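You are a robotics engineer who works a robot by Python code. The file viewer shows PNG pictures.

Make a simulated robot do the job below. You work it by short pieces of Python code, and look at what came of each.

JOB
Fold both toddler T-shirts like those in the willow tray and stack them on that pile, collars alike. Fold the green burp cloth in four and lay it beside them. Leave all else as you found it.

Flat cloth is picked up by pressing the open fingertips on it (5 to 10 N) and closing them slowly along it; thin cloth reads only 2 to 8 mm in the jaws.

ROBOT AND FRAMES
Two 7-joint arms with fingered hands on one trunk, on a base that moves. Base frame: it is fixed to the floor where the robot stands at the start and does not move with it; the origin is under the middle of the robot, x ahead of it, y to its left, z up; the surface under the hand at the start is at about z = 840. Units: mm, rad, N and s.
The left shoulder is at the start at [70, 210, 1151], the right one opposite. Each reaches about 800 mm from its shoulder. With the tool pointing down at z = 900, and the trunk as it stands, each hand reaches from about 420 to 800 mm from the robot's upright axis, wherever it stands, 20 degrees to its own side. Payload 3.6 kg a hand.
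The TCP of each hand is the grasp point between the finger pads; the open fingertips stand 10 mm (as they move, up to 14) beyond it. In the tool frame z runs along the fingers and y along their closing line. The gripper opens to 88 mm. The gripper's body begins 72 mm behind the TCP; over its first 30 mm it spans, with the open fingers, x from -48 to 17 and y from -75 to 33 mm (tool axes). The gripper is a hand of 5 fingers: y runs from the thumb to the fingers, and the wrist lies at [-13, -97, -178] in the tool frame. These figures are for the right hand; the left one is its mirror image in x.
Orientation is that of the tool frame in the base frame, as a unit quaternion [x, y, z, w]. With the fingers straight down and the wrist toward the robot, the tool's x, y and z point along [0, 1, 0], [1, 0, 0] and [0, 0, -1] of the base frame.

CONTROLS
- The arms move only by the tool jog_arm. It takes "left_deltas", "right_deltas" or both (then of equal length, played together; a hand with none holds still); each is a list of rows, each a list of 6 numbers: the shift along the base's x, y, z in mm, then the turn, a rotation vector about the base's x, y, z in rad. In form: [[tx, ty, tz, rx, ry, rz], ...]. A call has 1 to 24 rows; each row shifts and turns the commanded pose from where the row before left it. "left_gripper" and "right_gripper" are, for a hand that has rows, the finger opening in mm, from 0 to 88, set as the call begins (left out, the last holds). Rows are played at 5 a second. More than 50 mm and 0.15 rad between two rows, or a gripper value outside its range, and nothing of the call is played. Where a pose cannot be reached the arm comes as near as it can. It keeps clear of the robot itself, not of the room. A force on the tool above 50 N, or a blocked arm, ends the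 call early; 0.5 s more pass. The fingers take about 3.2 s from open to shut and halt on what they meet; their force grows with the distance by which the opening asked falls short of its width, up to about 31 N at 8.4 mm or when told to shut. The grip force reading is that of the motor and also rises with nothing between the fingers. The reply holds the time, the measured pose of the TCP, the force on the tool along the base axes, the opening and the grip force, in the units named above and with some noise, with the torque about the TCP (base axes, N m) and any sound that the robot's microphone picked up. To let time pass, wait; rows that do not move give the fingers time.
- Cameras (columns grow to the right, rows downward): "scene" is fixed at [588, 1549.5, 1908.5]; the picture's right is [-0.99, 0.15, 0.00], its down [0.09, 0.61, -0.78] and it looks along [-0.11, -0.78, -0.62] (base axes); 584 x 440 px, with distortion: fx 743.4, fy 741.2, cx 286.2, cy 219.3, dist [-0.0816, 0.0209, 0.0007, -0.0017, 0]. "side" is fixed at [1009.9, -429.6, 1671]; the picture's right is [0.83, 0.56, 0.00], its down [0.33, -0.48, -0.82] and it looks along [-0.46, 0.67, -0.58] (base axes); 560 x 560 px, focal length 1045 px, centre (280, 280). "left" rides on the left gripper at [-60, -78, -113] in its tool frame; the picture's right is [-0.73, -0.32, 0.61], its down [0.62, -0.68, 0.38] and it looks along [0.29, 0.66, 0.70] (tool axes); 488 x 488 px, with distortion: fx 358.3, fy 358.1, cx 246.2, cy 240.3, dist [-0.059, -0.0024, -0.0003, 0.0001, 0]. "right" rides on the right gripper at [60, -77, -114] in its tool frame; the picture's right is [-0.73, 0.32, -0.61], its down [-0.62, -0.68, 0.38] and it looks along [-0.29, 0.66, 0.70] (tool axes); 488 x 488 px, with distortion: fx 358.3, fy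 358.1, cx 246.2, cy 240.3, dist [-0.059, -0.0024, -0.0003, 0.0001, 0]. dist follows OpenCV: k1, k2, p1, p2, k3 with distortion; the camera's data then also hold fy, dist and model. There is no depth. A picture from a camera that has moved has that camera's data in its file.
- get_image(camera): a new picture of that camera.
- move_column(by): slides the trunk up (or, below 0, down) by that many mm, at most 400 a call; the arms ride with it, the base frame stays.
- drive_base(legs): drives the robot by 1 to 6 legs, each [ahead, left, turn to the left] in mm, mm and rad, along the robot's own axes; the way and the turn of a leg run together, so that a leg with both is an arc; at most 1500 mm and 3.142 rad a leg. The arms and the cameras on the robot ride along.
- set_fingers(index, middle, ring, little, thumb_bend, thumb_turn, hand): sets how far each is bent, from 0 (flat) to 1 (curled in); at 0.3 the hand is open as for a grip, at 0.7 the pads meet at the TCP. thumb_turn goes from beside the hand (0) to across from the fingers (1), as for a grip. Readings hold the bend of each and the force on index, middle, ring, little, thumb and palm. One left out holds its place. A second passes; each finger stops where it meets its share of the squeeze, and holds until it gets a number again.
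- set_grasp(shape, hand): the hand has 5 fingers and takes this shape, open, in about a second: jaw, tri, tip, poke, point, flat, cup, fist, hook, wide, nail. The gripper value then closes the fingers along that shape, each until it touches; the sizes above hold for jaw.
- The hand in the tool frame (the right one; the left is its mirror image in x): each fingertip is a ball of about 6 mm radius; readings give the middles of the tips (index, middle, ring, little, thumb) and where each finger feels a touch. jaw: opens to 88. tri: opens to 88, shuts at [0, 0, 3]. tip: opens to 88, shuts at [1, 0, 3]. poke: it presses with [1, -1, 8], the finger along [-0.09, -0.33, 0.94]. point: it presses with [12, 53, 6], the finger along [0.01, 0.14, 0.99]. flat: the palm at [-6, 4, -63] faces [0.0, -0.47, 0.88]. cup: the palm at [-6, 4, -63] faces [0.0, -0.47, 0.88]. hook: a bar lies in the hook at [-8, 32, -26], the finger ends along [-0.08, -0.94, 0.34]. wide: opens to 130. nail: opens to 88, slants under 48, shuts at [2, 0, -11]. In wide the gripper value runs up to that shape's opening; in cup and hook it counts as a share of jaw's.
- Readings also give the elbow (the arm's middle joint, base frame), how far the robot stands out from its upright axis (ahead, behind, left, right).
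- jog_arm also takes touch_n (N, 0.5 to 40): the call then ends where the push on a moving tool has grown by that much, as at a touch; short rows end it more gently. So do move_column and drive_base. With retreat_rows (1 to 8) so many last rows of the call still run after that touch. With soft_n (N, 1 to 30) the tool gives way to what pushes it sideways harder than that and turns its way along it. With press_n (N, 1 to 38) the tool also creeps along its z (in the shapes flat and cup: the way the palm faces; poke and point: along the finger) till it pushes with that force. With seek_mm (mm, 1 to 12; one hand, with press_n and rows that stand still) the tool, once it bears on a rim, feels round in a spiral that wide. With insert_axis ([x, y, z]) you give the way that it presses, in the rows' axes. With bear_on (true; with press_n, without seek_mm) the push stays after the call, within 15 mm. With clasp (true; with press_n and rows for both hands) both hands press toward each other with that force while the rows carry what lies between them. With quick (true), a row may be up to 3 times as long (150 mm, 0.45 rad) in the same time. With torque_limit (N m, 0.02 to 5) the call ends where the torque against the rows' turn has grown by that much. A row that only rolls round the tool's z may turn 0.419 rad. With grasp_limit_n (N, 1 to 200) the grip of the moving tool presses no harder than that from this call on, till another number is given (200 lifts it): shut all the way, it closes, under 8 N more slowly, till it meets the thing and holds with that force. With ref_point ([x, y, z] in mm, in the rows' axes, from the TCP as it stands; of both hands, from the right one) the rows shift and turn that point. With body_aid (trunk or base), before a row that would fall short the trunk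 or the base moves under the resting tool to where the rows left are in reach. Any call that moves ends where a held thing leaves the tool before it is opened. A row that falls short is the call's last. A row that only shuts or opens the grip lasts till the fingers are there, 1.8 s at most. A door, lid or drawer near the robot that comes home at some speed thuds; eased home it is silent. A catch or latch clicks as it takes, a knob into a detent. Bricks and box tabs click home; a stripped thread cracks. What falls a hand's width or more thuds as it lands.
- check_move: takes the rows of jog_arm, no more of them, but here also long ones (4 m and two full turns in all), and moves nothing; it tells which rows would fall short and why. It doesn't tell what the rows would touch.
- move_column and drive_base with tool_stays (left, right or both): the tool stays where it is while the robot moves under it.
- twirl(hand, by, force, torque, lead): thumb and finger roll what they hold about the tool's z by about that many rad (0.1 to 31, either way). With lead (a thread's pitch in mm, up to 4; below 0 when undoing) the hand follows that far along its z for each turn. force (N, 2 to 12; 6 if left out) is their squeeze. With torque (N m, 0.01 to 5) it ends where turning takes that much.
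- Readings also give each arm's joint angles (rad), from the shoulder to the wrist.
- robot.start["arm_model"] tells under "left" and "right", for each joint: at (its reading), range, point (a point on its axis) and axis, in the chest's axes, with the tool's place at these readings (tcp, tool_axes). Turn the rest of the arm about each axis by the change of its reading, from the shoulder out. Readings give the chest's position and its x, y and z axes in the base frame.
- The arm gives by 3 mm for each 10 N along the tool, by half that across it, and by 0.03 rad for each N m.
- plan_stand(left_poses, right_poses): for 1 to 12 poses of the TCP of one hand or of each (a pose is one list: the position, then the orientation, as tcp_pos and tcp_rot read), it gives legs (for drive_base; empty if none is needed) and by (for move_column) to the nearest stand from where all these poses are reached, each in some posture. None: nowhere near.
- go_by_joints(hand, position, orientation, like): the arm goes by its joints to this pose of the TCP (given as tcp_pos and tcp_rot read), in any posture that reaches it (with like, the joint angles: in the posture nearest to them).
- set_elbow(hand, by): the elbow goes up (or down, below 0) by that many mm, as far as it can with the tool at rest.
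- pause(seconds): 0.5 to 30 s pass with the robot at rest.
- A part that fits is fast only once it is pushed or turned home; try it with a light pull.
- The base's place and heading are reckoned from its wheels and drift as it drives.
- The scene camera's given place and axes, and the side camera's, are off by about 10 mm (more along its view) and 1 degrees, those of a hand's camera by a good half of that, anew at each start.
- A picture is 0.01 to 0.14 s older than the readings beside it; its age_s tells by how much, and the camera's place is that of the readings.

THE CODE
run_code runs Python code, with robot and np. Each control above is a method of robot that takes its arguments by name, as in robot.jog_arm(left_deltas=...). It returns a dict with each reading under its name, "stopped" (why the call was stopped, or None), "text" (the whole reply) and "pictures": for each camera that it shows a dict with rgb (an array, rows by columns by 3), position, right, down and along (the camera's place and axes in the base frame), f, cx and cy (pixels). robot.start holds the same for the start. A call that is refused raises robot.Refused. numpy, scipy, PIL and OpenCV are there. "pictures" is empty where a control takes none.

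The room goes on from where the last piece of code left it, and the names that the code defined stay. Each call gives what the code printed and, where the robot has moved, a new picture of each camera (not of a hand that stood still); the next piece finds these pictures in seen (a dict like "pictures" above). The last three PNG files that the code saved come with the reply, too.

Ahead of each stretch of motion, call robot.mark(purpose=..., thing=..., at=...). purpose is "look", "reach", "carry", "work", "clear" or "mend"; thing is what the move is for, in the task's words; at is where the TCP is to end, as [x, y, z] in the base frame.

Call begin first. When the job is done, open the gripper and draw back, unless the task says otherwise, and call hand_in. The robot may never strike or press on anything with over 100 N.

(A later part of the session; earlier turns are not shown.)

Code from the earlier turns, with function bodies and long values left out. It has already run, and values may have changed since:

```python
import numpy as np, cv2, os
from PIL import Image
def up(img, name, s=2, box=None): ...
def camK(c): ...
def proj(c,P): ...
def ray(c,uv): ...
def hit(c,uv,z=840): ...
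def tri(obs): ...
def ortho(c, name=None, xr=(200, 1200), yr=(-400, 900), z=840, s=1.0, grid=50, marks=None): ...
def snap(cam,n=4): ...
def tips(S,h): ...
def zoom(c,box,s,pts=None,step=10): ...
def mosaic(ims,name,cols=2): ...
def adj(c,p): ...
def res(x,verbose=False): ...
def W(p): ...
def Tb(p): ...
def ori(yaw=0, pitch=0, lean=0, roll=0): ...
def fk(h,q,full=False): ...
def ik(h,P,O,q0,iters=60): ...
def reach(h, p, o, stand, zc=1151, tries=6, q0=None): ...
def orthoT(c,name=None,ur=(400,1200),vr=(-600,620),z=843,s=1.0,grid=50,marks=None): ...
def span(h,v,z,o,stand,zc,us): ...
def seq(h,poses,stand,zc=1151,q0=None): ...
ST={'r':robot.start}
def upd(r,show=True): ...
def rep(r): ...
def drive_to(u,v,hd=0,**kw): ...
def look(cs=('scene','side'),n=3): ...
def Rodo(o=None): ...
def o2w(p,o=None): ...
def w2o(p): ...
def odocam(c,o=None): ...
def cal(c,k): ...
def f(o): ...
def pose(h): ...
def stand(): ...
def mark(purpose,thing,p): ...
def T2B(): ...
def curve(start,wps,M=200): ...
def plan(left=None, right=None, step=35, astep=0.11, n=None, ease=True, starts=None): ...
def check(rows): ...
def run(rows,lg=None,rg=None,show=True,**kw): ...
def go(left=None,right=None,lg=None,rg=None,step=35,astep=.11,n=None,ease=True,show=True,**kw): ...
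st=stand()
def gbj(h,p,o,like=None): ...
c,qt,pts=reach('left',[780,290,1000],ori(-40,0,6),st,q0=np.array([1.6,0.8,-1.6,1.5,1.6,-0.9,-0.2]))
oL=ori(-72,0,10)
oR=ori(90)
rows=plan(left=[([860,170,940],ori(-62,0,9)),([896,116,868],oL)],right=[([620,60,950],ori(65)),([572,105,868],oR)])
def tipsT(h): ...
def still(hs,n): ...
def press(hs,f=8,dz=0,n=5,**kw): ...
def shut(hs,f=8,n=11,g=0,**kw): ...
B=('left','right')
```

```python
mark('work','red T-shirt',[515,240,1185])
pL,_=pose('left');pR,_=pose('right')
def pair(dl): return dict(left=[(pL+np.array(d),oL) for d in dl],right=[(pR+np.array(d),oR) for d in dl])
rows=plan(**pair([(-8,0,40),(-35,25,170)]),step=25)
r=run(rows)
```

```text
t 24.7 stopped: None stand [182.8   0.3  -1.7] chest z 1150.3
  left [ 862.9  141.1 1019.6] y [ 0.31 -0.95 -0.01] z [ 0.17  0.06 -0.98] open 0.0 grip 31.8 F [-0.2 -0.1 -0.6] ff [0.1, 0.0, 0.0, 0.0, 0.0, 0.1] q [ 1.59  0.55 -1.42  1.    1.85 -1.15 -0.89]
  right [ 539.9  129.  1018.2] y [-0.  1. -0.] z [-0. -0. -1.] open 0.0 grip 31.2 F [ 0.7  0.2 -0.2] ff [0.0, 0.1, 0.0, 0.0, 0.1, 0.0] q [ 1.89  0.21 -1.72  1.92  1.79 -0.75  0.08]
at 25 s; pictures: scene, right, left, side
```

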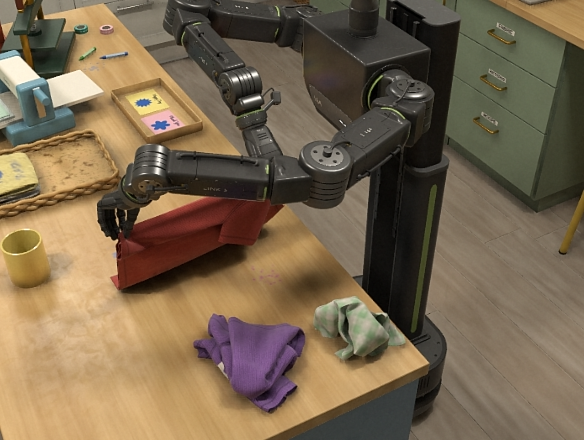

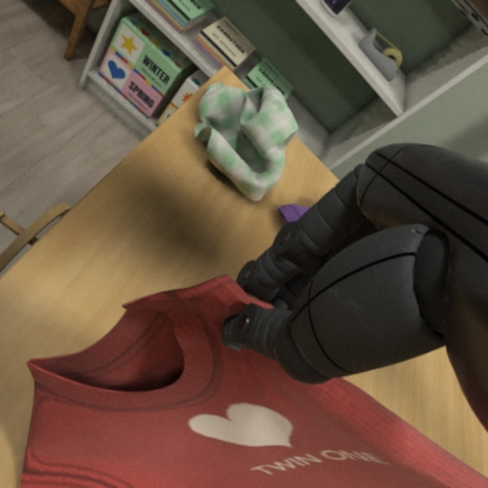

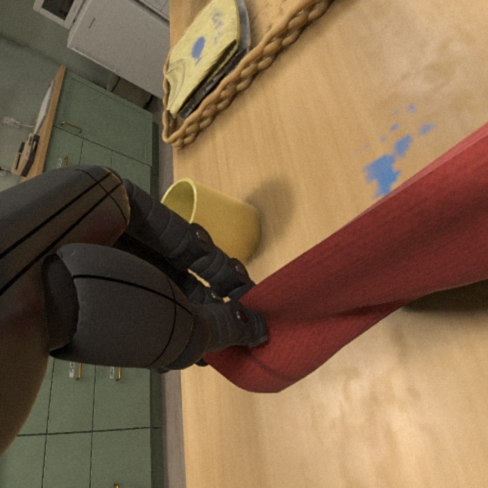

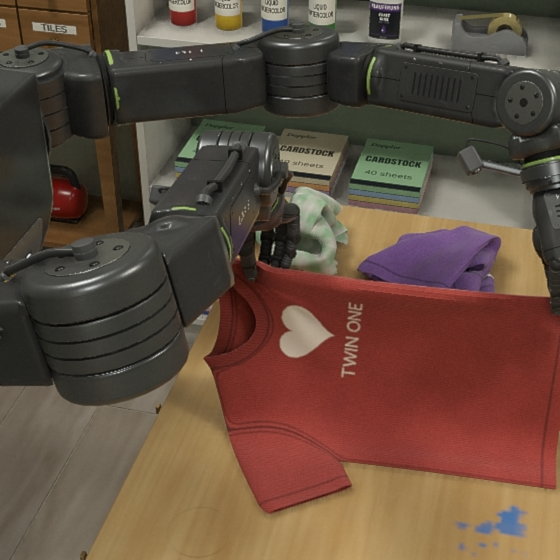

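```python
rows=plan(**pair([(-52,80,260),(-58,135,312)]),step=25)
r=check(rows)
if 'short' not in r['text']: r=run(rows)
```

```text
rows 10 every row is in reach
left fingertips at the last pose, as now bent (base frame): [[697.0, 530.0, 1159.0], [705.0, 545.0, 1162.0], [713.0, 555.0, 1167.0], [722.0, 561.0, 1181.0], [693.0, 542.0, 1161.0]]
right fingertips at the last pose, as now bent (base frame): [[392.0, 410.0, 1161.0], [406.0, 416.0, 1160.0], [421.0, 417.0, 1164.0], [431.0, 422.0, 1175.0], [402.0, 402.0, 1162.0]]
t 27.8 stopped: None stand [182.8   0.3  -1.7] chest z 1150.8
  left [ 841.2  250.5 1164.5] y [ 0.31 -0.95  0.  ] z [ 0.16  0.05 -0.99] open 0.0 grip 30.9 F [-0.2 -0.6 -0.7] ff [0.0, 0.1, 0.0, 0.1, 0.1, 0.1] q [ 1.99  0.62 -1.75  0.76  2.25 -1.41 -1.1 ]
  right [ 516.7  238.9 1163.4] y [-0.  1.  0.] z [-0.  0. -1.] open 0.0 grip 30.9 F [ 0.4  0.1 -0.1] ff [0.0, 0.0, 0.0, 0.0, 0.1, 0.1] q [ 2.13 -0.14 -1.5   1.44  2.12 -0.98  0.  ]
at 28 s; pictures: scene, right, left, side
```

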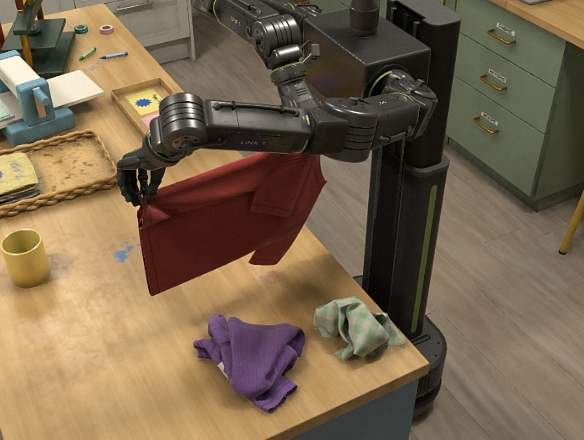

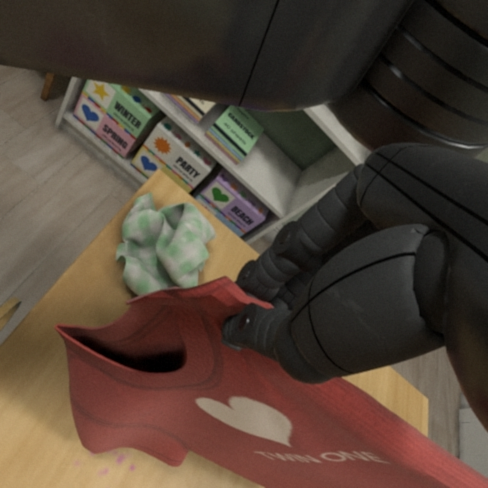

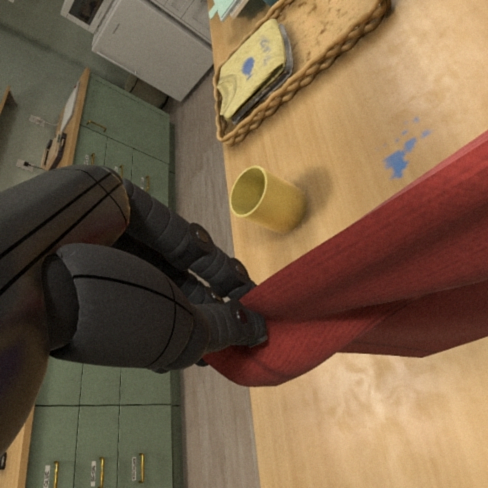

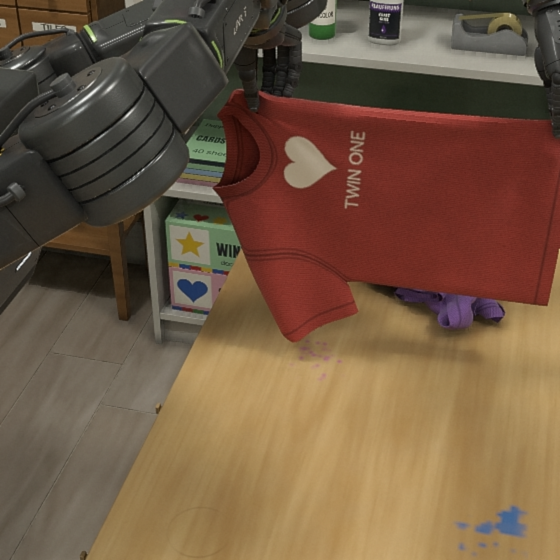

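```python
L=look(('scene',)); up(L['scene']['rgb'],'z1.png',5,(110,130,340,310))
mark('work','red T-shirt',[517,-85,875])
rows=plan(**pair([(-58,105,280),(-58,-30,150),(-58,-180,25)]),step=25)
r=check(rows)
if 'short' not in r['text']: r=run(rows)
```

```text
rows 20 every row is in reach
left fingertips at the last pose, as now bent (base frame): [[811.0, 237.0, 872.0], [819.0, 251.0, 875.0], [827.0, 261.0, 880.0], [836.0, 267.0, 894.0], [808.0, 248.0, 874.0]]
right fingertips at the last pose, as now bent (base frame): [[508.0, 116.0, 874.0], [521.0, 122.0, 873.0], [536.0, 123.0, 877.0], [546.0, 129.0, 888.0], [517.0, 109.0, 875.0]]
t 34.3 stopped: None stand [182.8   0.3  -1.7] chest z 1151.5
  left [840.3 -64.8 876.8] y [ 0.31 -0.95  0.  ] z [ 0.17  0.05 -0.98] open 0.0 grip 30.5 F [-0.6 -0.9  0.4] ff [0.0, 0.0, 0.1, 0.0, 0.0, 0.1] q [ 1.53  0.1  -1.9   0.86  2.02 -0.66 -0.7 ]
  right [516.6 -77.4 876.8] y [ 0.  1. -0.] z [ 0. -0. -1.] open 0.0 grip 31.0 F [0.8 0.7 0.9] ff [0.1, 0.0, 0.1, 0.0, 0.0, 0.0] q [ 1.79  0.82 -2.19  2.3   1.52 -0.5  -0.24]
at 34 s; pictures: scene, right, left, side, z1.png
```

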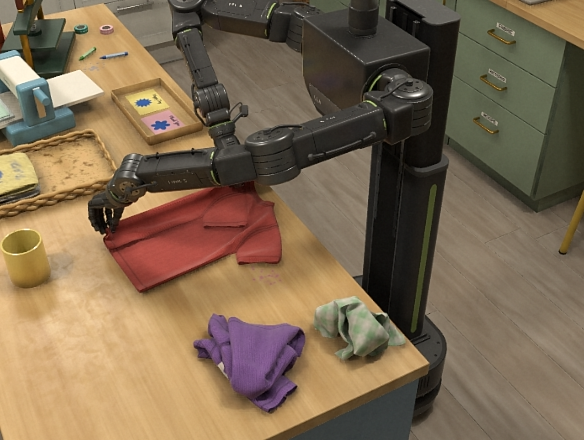

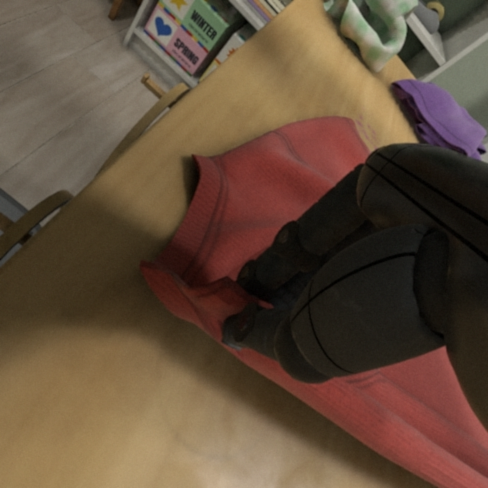

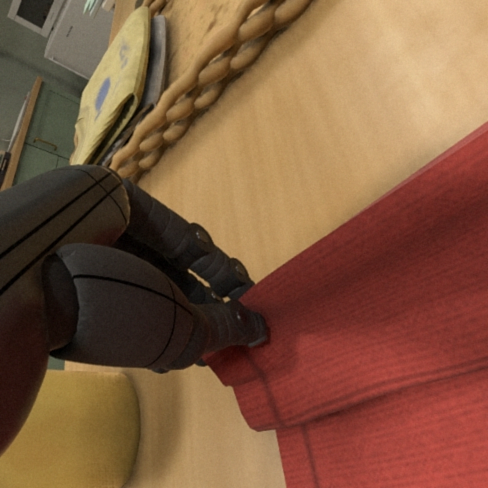

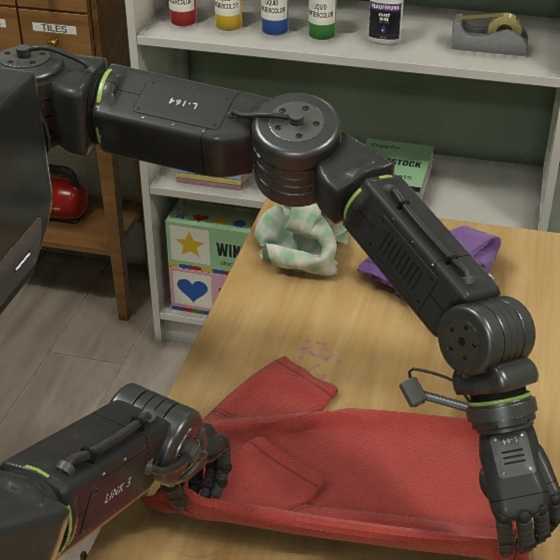

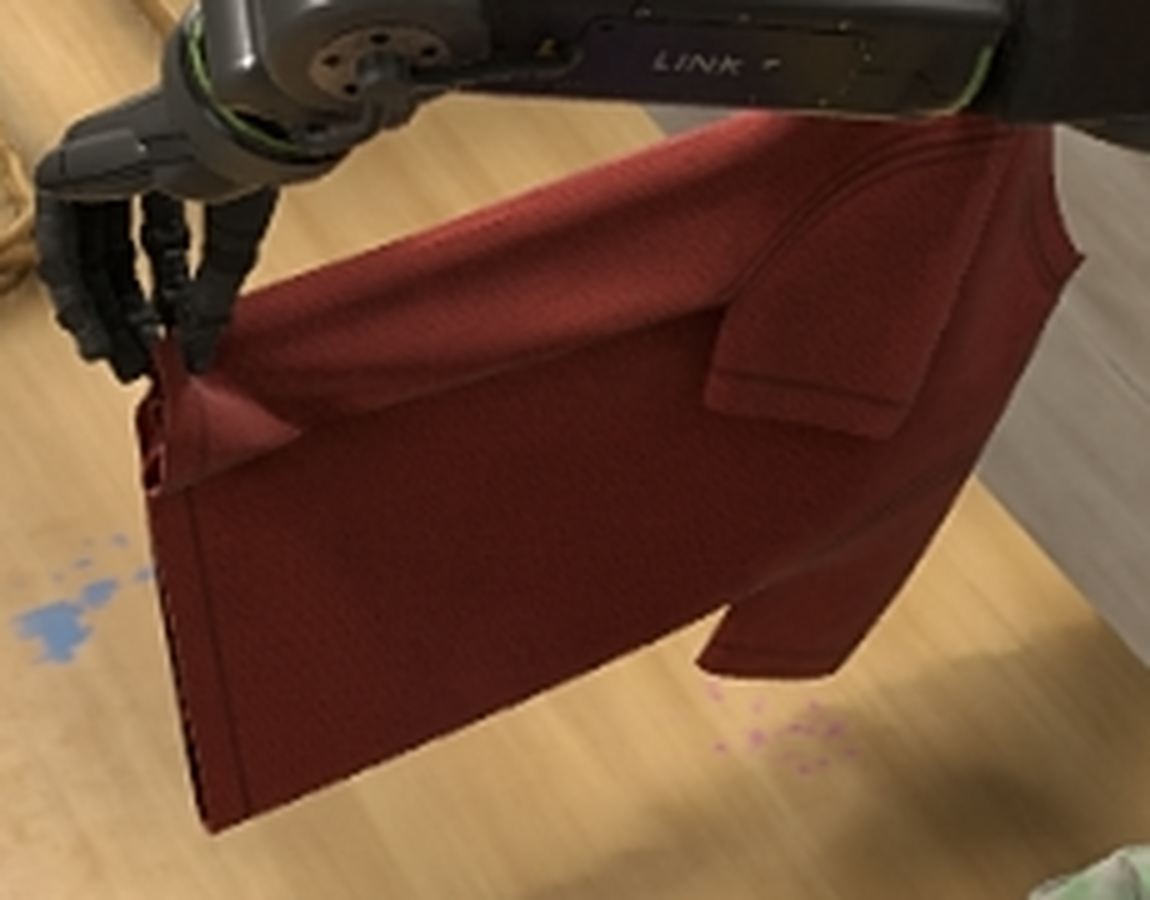

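```python
L=look(('scene','side'))
def o2(L,name='z1.png',ur=(420,980),vr=(-200,320),s=1.7,z=845,marks=None,ks=('scene','side')):
    mosaic([orthoT(L[k],None,ur,vr,z,s,marks=marks) for k in ks],name)
o2(L)
up(L['scene']['rgb'],'z2.png',6,(85,165,300,305))
up(L['side']['rgb'],'z3.png',3.2,(130,330,560,560))
```

```text
at 36 s; pictures: z1.png, z2.png, z3.png
```

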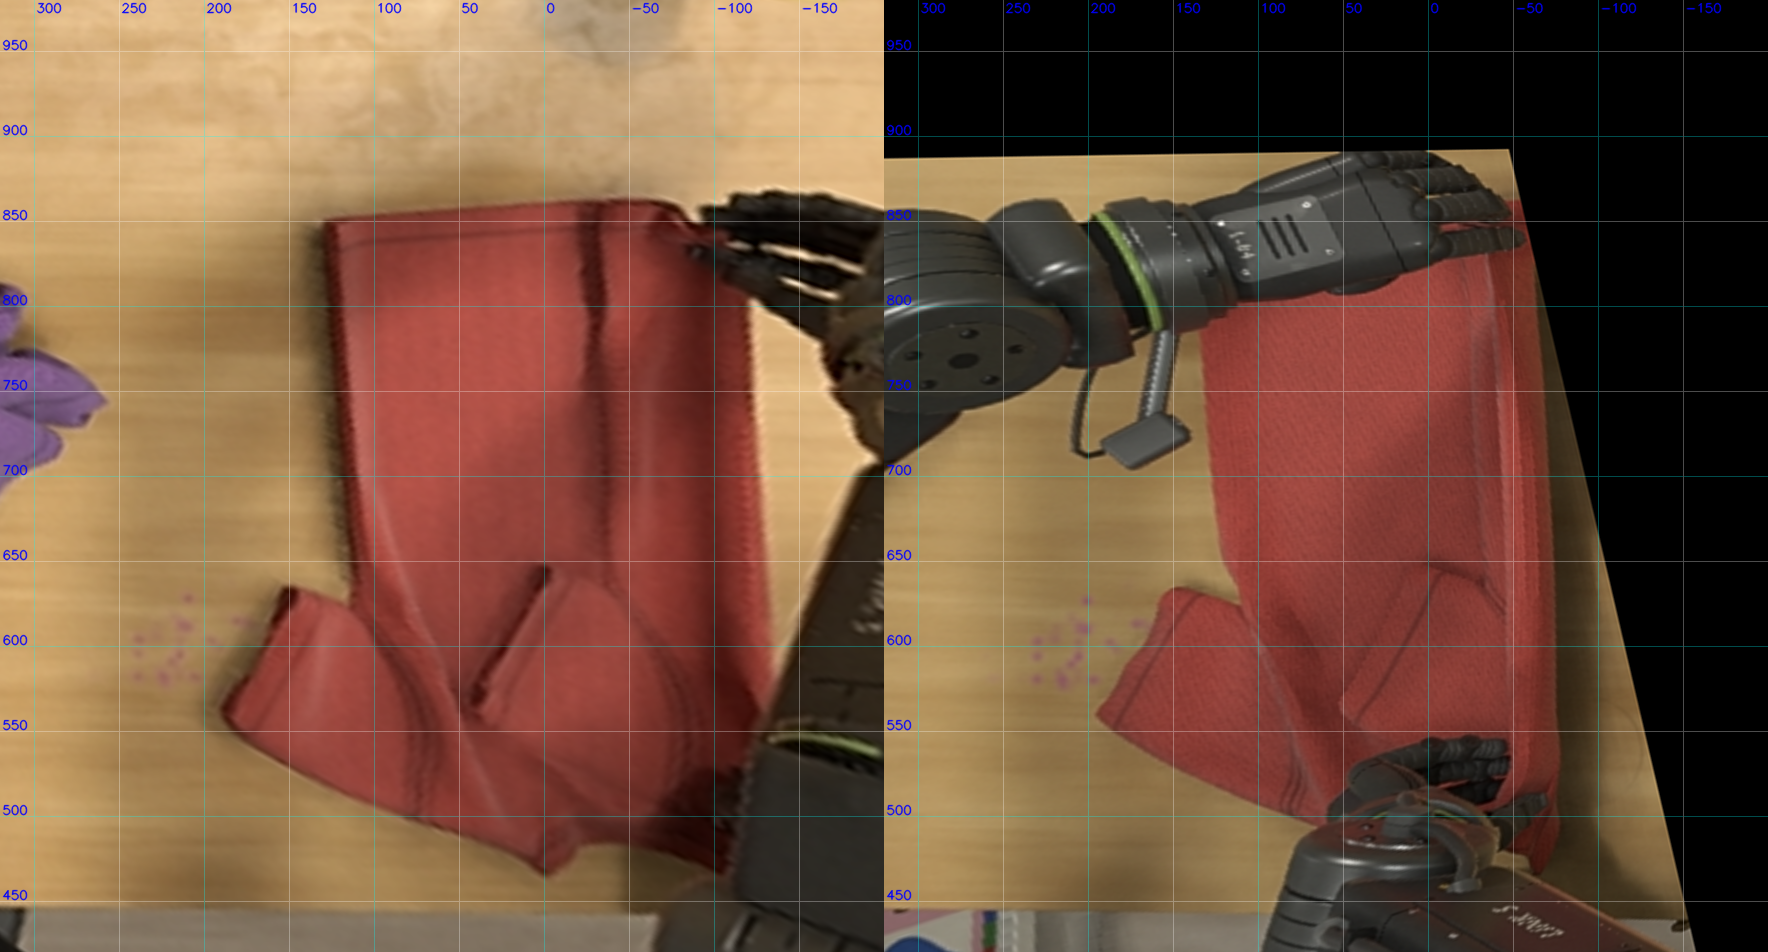

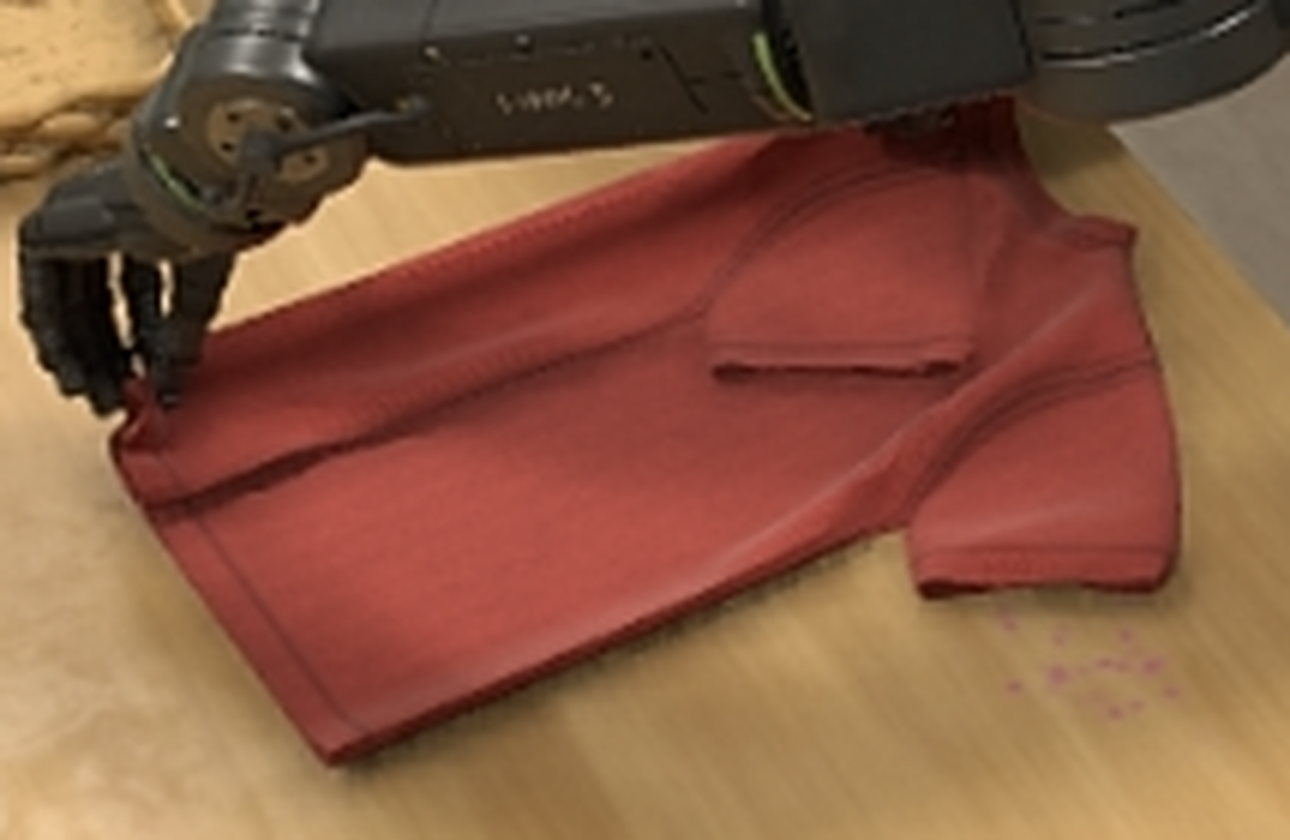

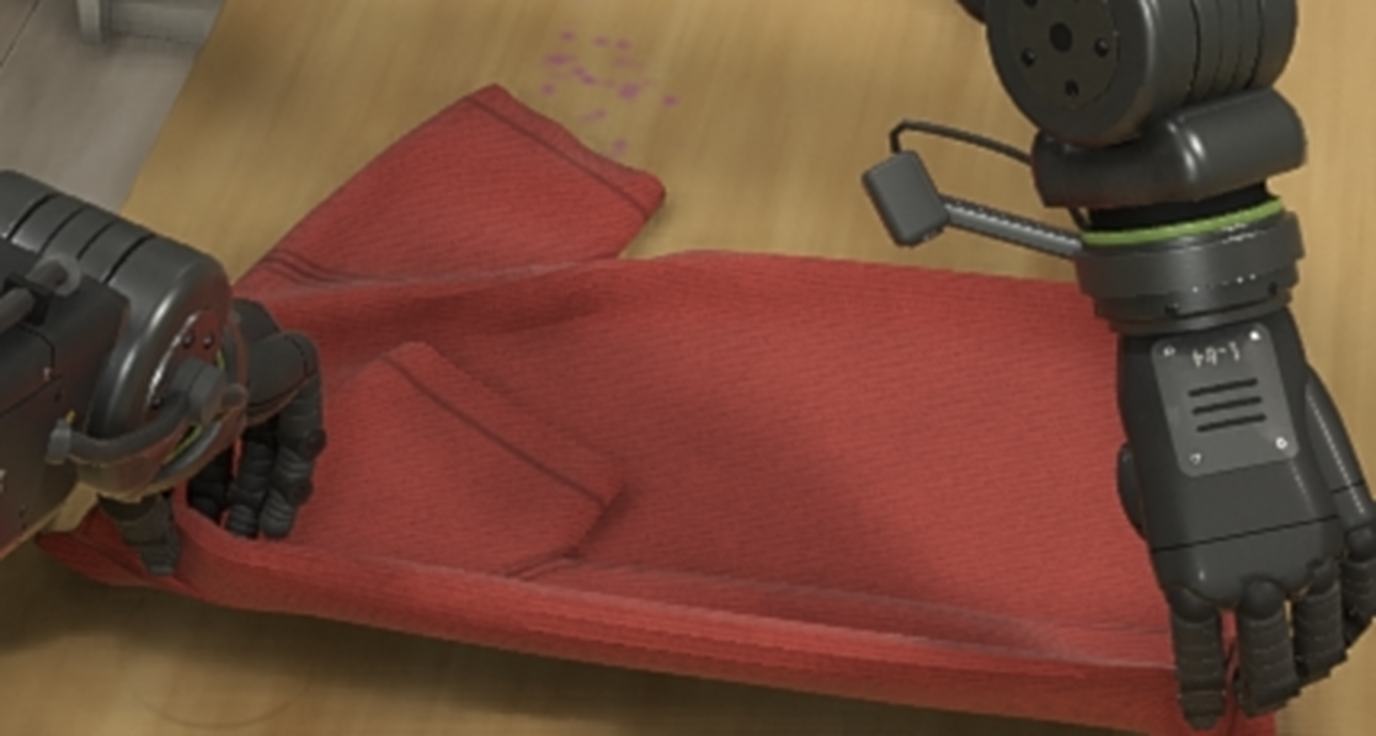

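```python
r=go(**pair([(-58,-200,8)]),step=12,ease=False,show=False)
mark('clear','red T-shirt',[517,-130,900])
r=go(**pair([(-58,-214,8)]),n=6,ease=False,lg=32,rg=32,show=False)
r=go(**pair([(-58,-236,20),(-58,-242,60)]),step=18,ease=False)
```

```text
t 40.1 stopped: None stand [182.8   0.3  -1.7] chest z 1151.0
  left [ 840.7 -126.7  911.9] y [ 0.31 -0.95 -0.  ] z [ 0.16  0.05 -0.99] open 33.9 grip 0.1 F [ 0.  -0.5 -0.5] ff [0.1, 0.0, 0.0, 0.0, 0.1, 0.0] q [ 1.49 -0.1  -1.66  0.61  1.83 -0.82 -0.67]
  right [ 516.6 -138.7  911.4] y [0. 1. 0.] z [ 0.  0. -1.] open 31.2 grip 0.1 F [-0.   0.8 -0.5] ff [0.0, 0.0, 0.1, 0.0, 0.0, 0.1] q [ 1.83  1.11 -2.1   2.34  1.8  -0.7  -0.59]
at 40 s; pictures: scene, right, left, side
```

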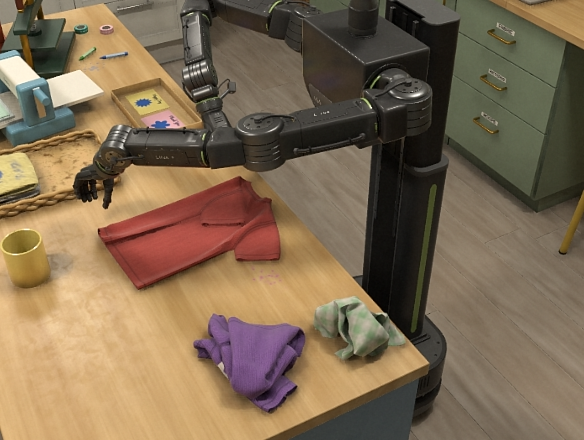

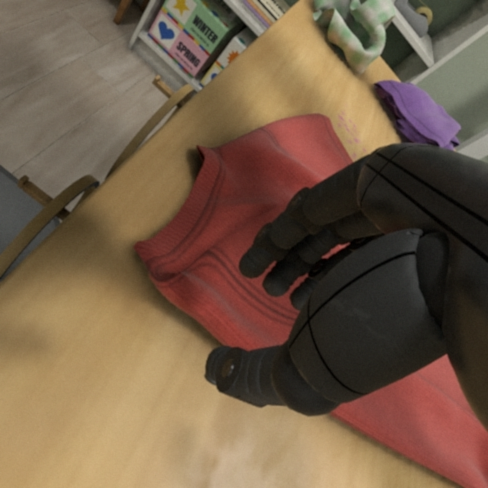

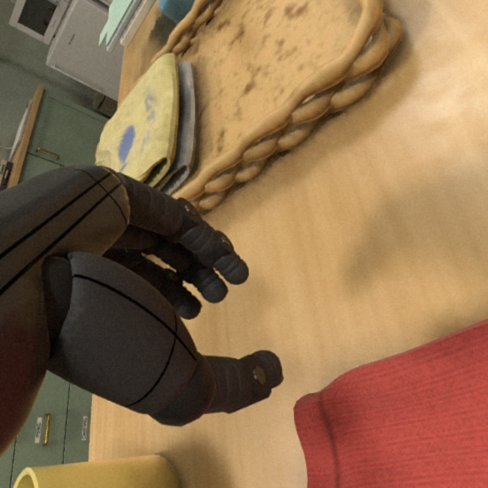

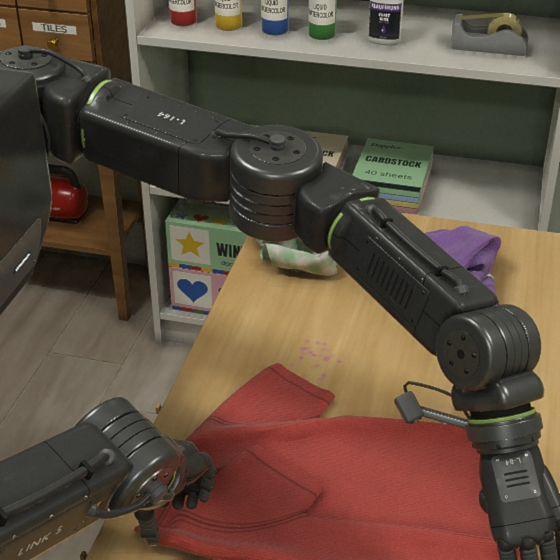

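```python
L=look(('scene','side'),4)
o2(L,ur=(420,920),vr=(-170,250),s=2.2,z=846)
Image.fromarray(zoom(L['scene'],(85,165,300,300),7)).save('z2.png')
Image.fromarray(zoom(L['side'],(130,350,560,560),3.6,None,20)).save('z3.png')
```

```text
at 40 s; pictures: z1.png, z2.png, z3.png
```

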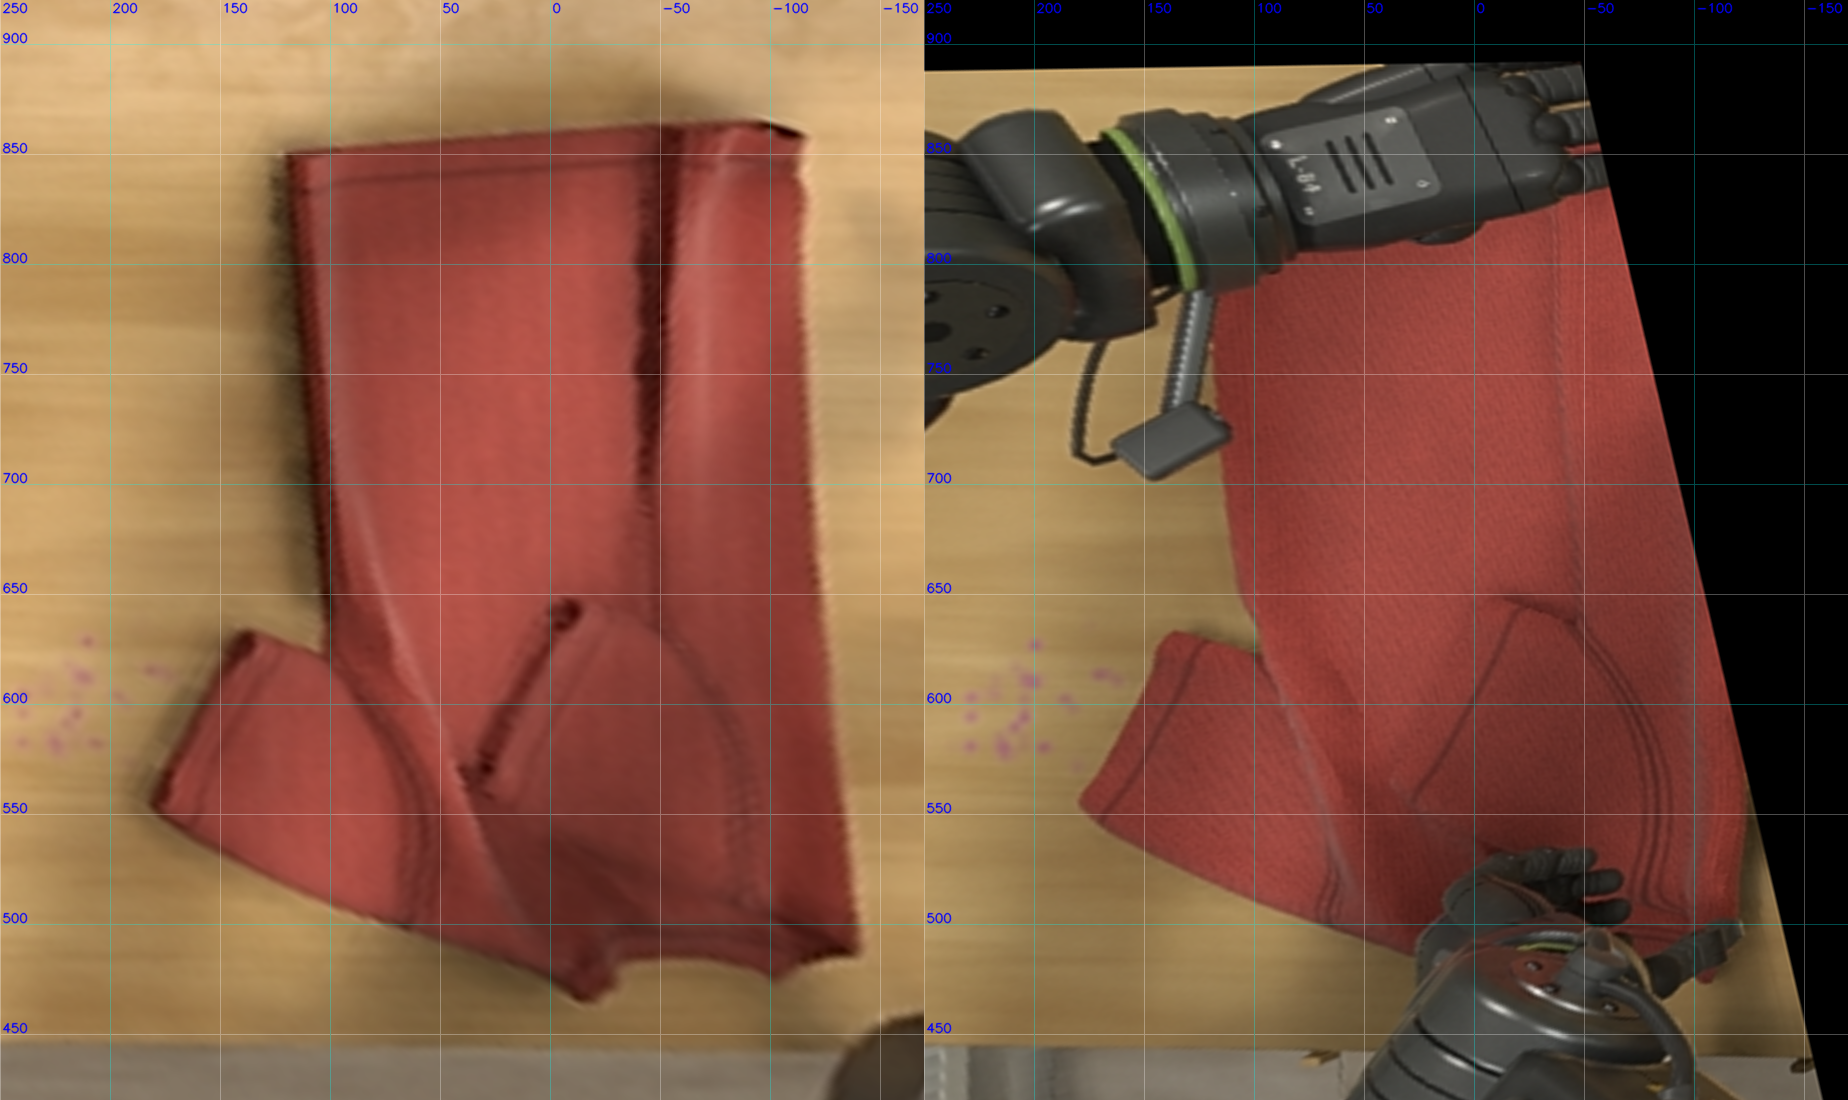

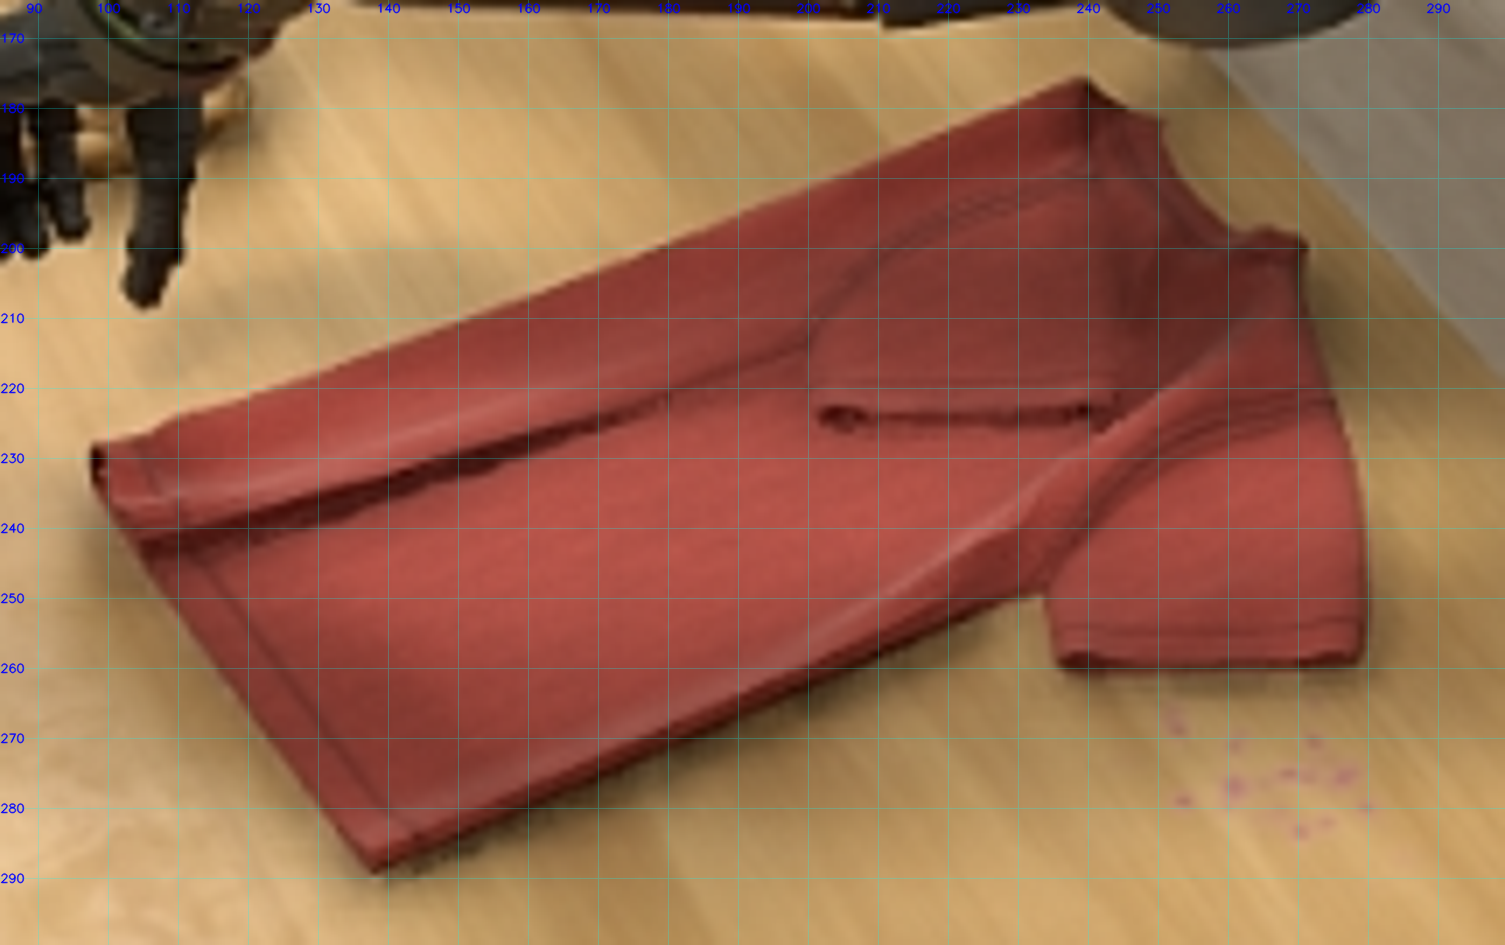

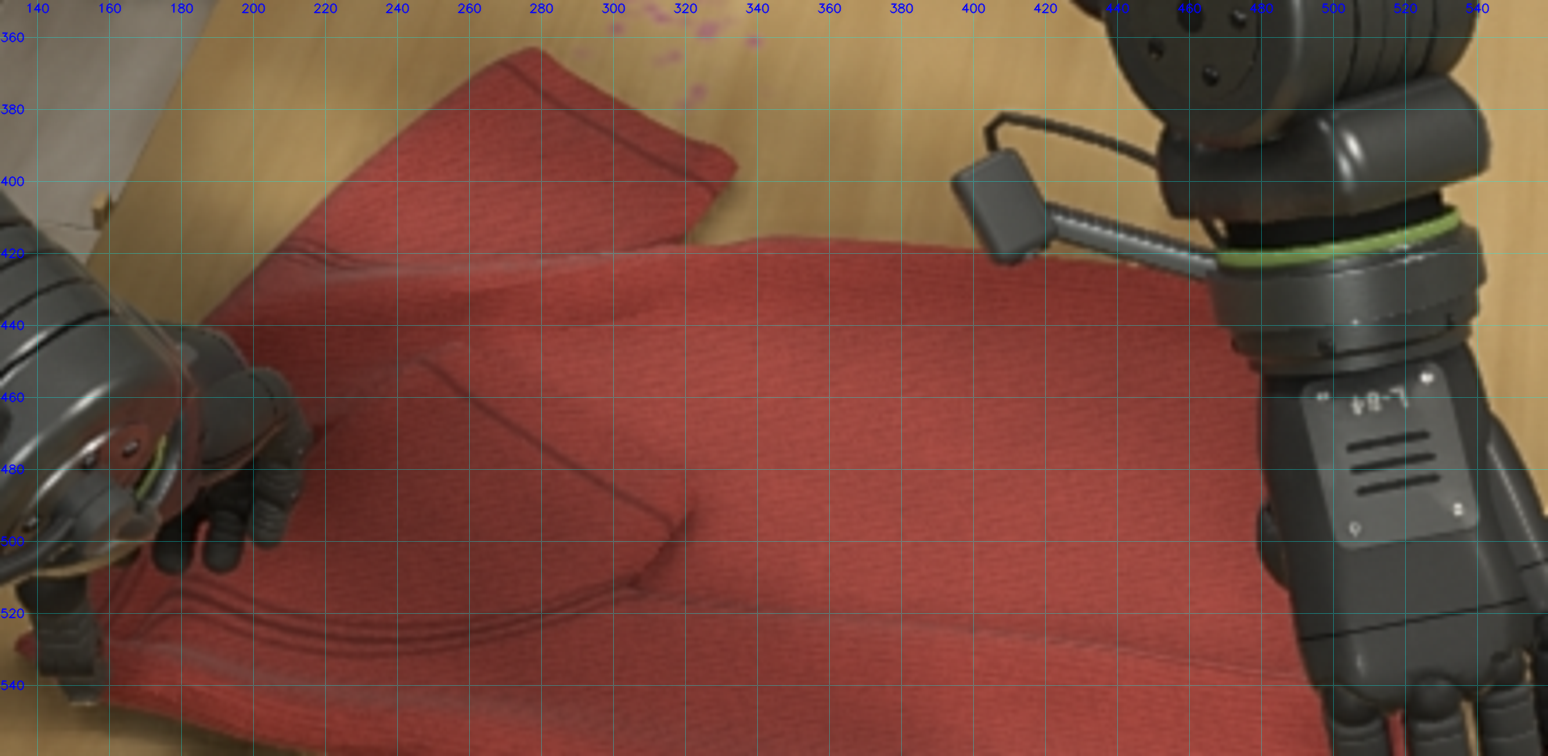

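```python
oL=ori(-82,0,5); oR=ori(92)
mark('reach','red T-shirt',[562,158,852])
rows=plan(left=[([832,40,905],oL),([828,106,868],oL)],right=[([548,85,905],oR),([562,158,868],oR)],step=35)
r=check(rows)
if 'short' not in r['text']: r=run(rows,lg=30,rg=30)
print(tipsT('left').round(1),tipsT('right').round(1))
```

```text
rows 12 every row is in reach
left fingertips at the last pose, as now bent (base frame): [[743.0, 379.0, 865.0], [755.0, 386.0, 866.0], [767.0, 393.0, 870.0], [779.0, 397.0, 882.0], [726.0, 420.0, 866.0]]
right fingertips at the last pose, as now bent (base frame): [[457.0, 370.0, 864.0], [470.0, 375.0, 865.0], [483.0, 381.0, 868.0], [493.0, 388.0, 878.0], [480.0, 331.0, 865.0]]
t 43.9 stopped: None stand [182.8   0.3  -1.7] chest z 1150.8
  left [827.7 106.5 868.4] y [ 0.14 -0.99  0.  ] z [ 0.09  0.01 -1.  ] open 29.2 grip 0.0 F [-0.8 -0.6 -0.3] ff [0.0, 0.0, 0.1, 0.0, 0.0, 0.0] q [ 1.36  0.5  -1.51  0.98  1.97 -1.01 -1.14]
  right [562.6 157.7 868.1] y [-0.04  1.   -0.  ] z [-0.01 -0.   -1.  ] open 29.6 grip 0.0 F [0.  0.3 0.1] ff [0.0, 0.1, 0.0, 0.1, 0.1, 0.0] q [ 1.64  0.04 -1.97  1.69  1.62 -0.52 -0.03]
[[825.8  85.6 864.9]
 [839.7  86.6 867. ]
 [853.9  89.  870.5]
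 [865.6  89.  882.2]
 [824.4 128.3 865. ]] [[557.3 178.6 863.6]
 [570.7 179.4 865. ]
 [585.  180.4 867.8]
 [597.8 181.6 877.6]
 [563.7 136.3 864.3]]
at 44 s; pictures: scene, right, left, side
```

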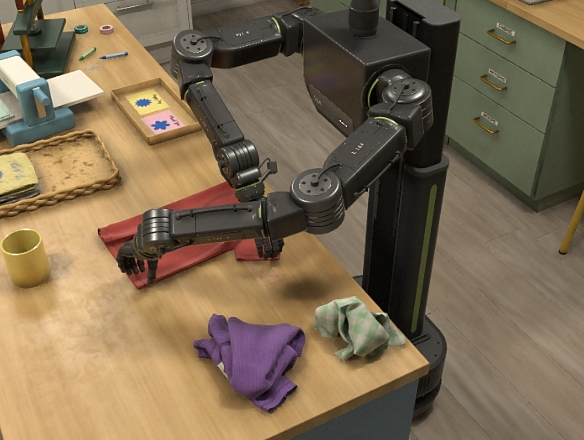

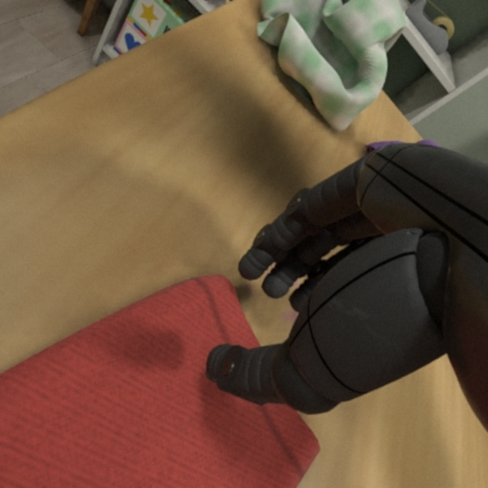

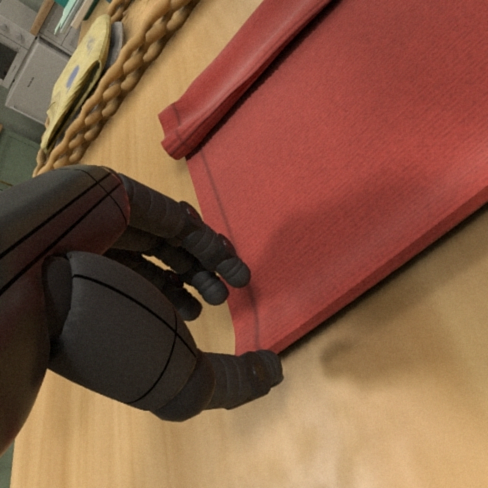

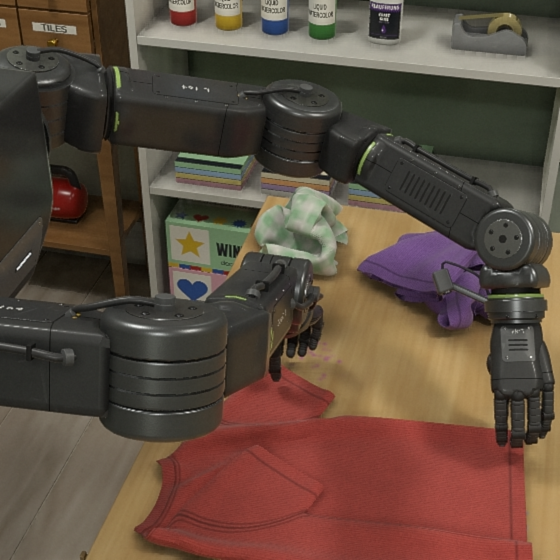

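```python
def handview(name='z1.png',z=844,w=90,s=4,hs=B):
    L=look(hs,2); ims=[]
    for h in hs:
        p,_=pose(h); u,v=int(p[0]),int(p[1])
        ims.append(orthoT(L[h],None,(u-w,u+w),(v-w,v+w),z,s,20,marks=tipsT(h)))
    mosaic(ims,name)
handview()
```

```text
at 44 s; pictures: z1.png
```

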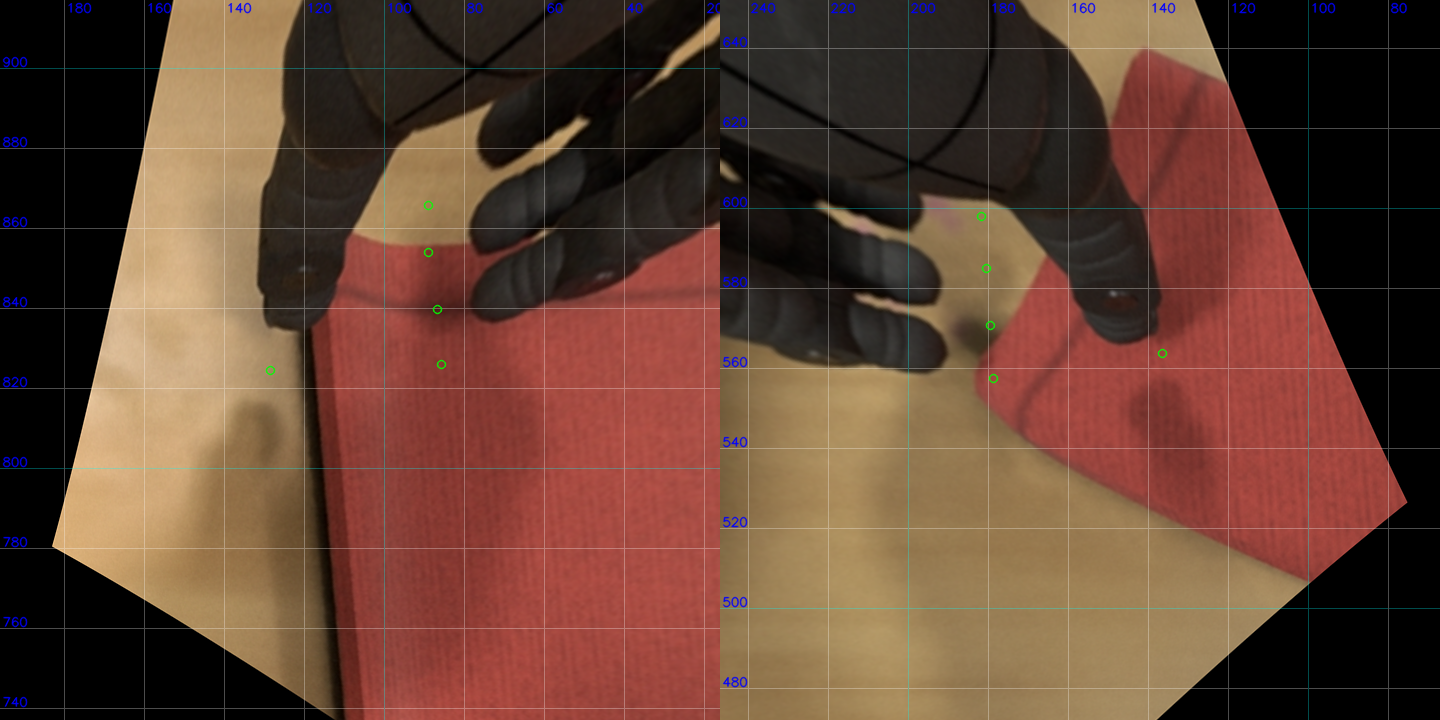

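```python
r=press(B,7,12,6)
r=shut(B,7,7)
```

```text
t 45.8 stopped: None stand [182.8   0.3  -1.7] chest z 1150.9
  left [828.6 105.9 850.5] y [ 0.14 -0.99  0.01] z [ 0.09  0.   -1.  ] open 29.6 grip 0.1 F [0.3 0.7 8.3] ff [0.1, 0.0, 0.1, 0.0, 0.0, 0.1] q [ 1.32  0.47 -1.49  0.92  1.97 -0.99 -1.18]
  right [561.9 157.9 851.1] y [-0.04  1.   -0.  ] z [-0. -0. -1.] open 30.0 grip 0.0 F [ 0.8 -0.5  7.3] ff [0.0, 0.1, 0.0, 0.0, 0.1, 0.1] q [ 1.6   0.03 -1.99  1.66  1.59 -0.51 -0.03]
t 49.0 stopped: None stand [182.8   0.3  -1.7] chest z 1150.9
  left [828.1 105.5 851.8] y [ 0.14 -0.99  0.01] z [ 0.09  0.01 -1.  ] open 0.0 grip 31.2 F [-0.1  0.5  8. ] ff [0.1, 0.0, 0.1, 0.0, 0.0, 0.0] q [ 1.32  0.47 -1.49  0.93  1.97 -1.   -1.18]
  right [561.8 157.5 851.1] y [-0.04  1.   -0.  ] z [-0.01 -0.   -1.  ] open 0.0 grip 31.1 F [ 1.  -0.7  6.7] ff [0.0, 0.0, 0.0, 0.0, 0.1, 0.1] q [ 1.6   0.03 -1.99  1.66  1.58 -0.51 -0.03]
at 49 s; pictures: scene, right, left, side
```

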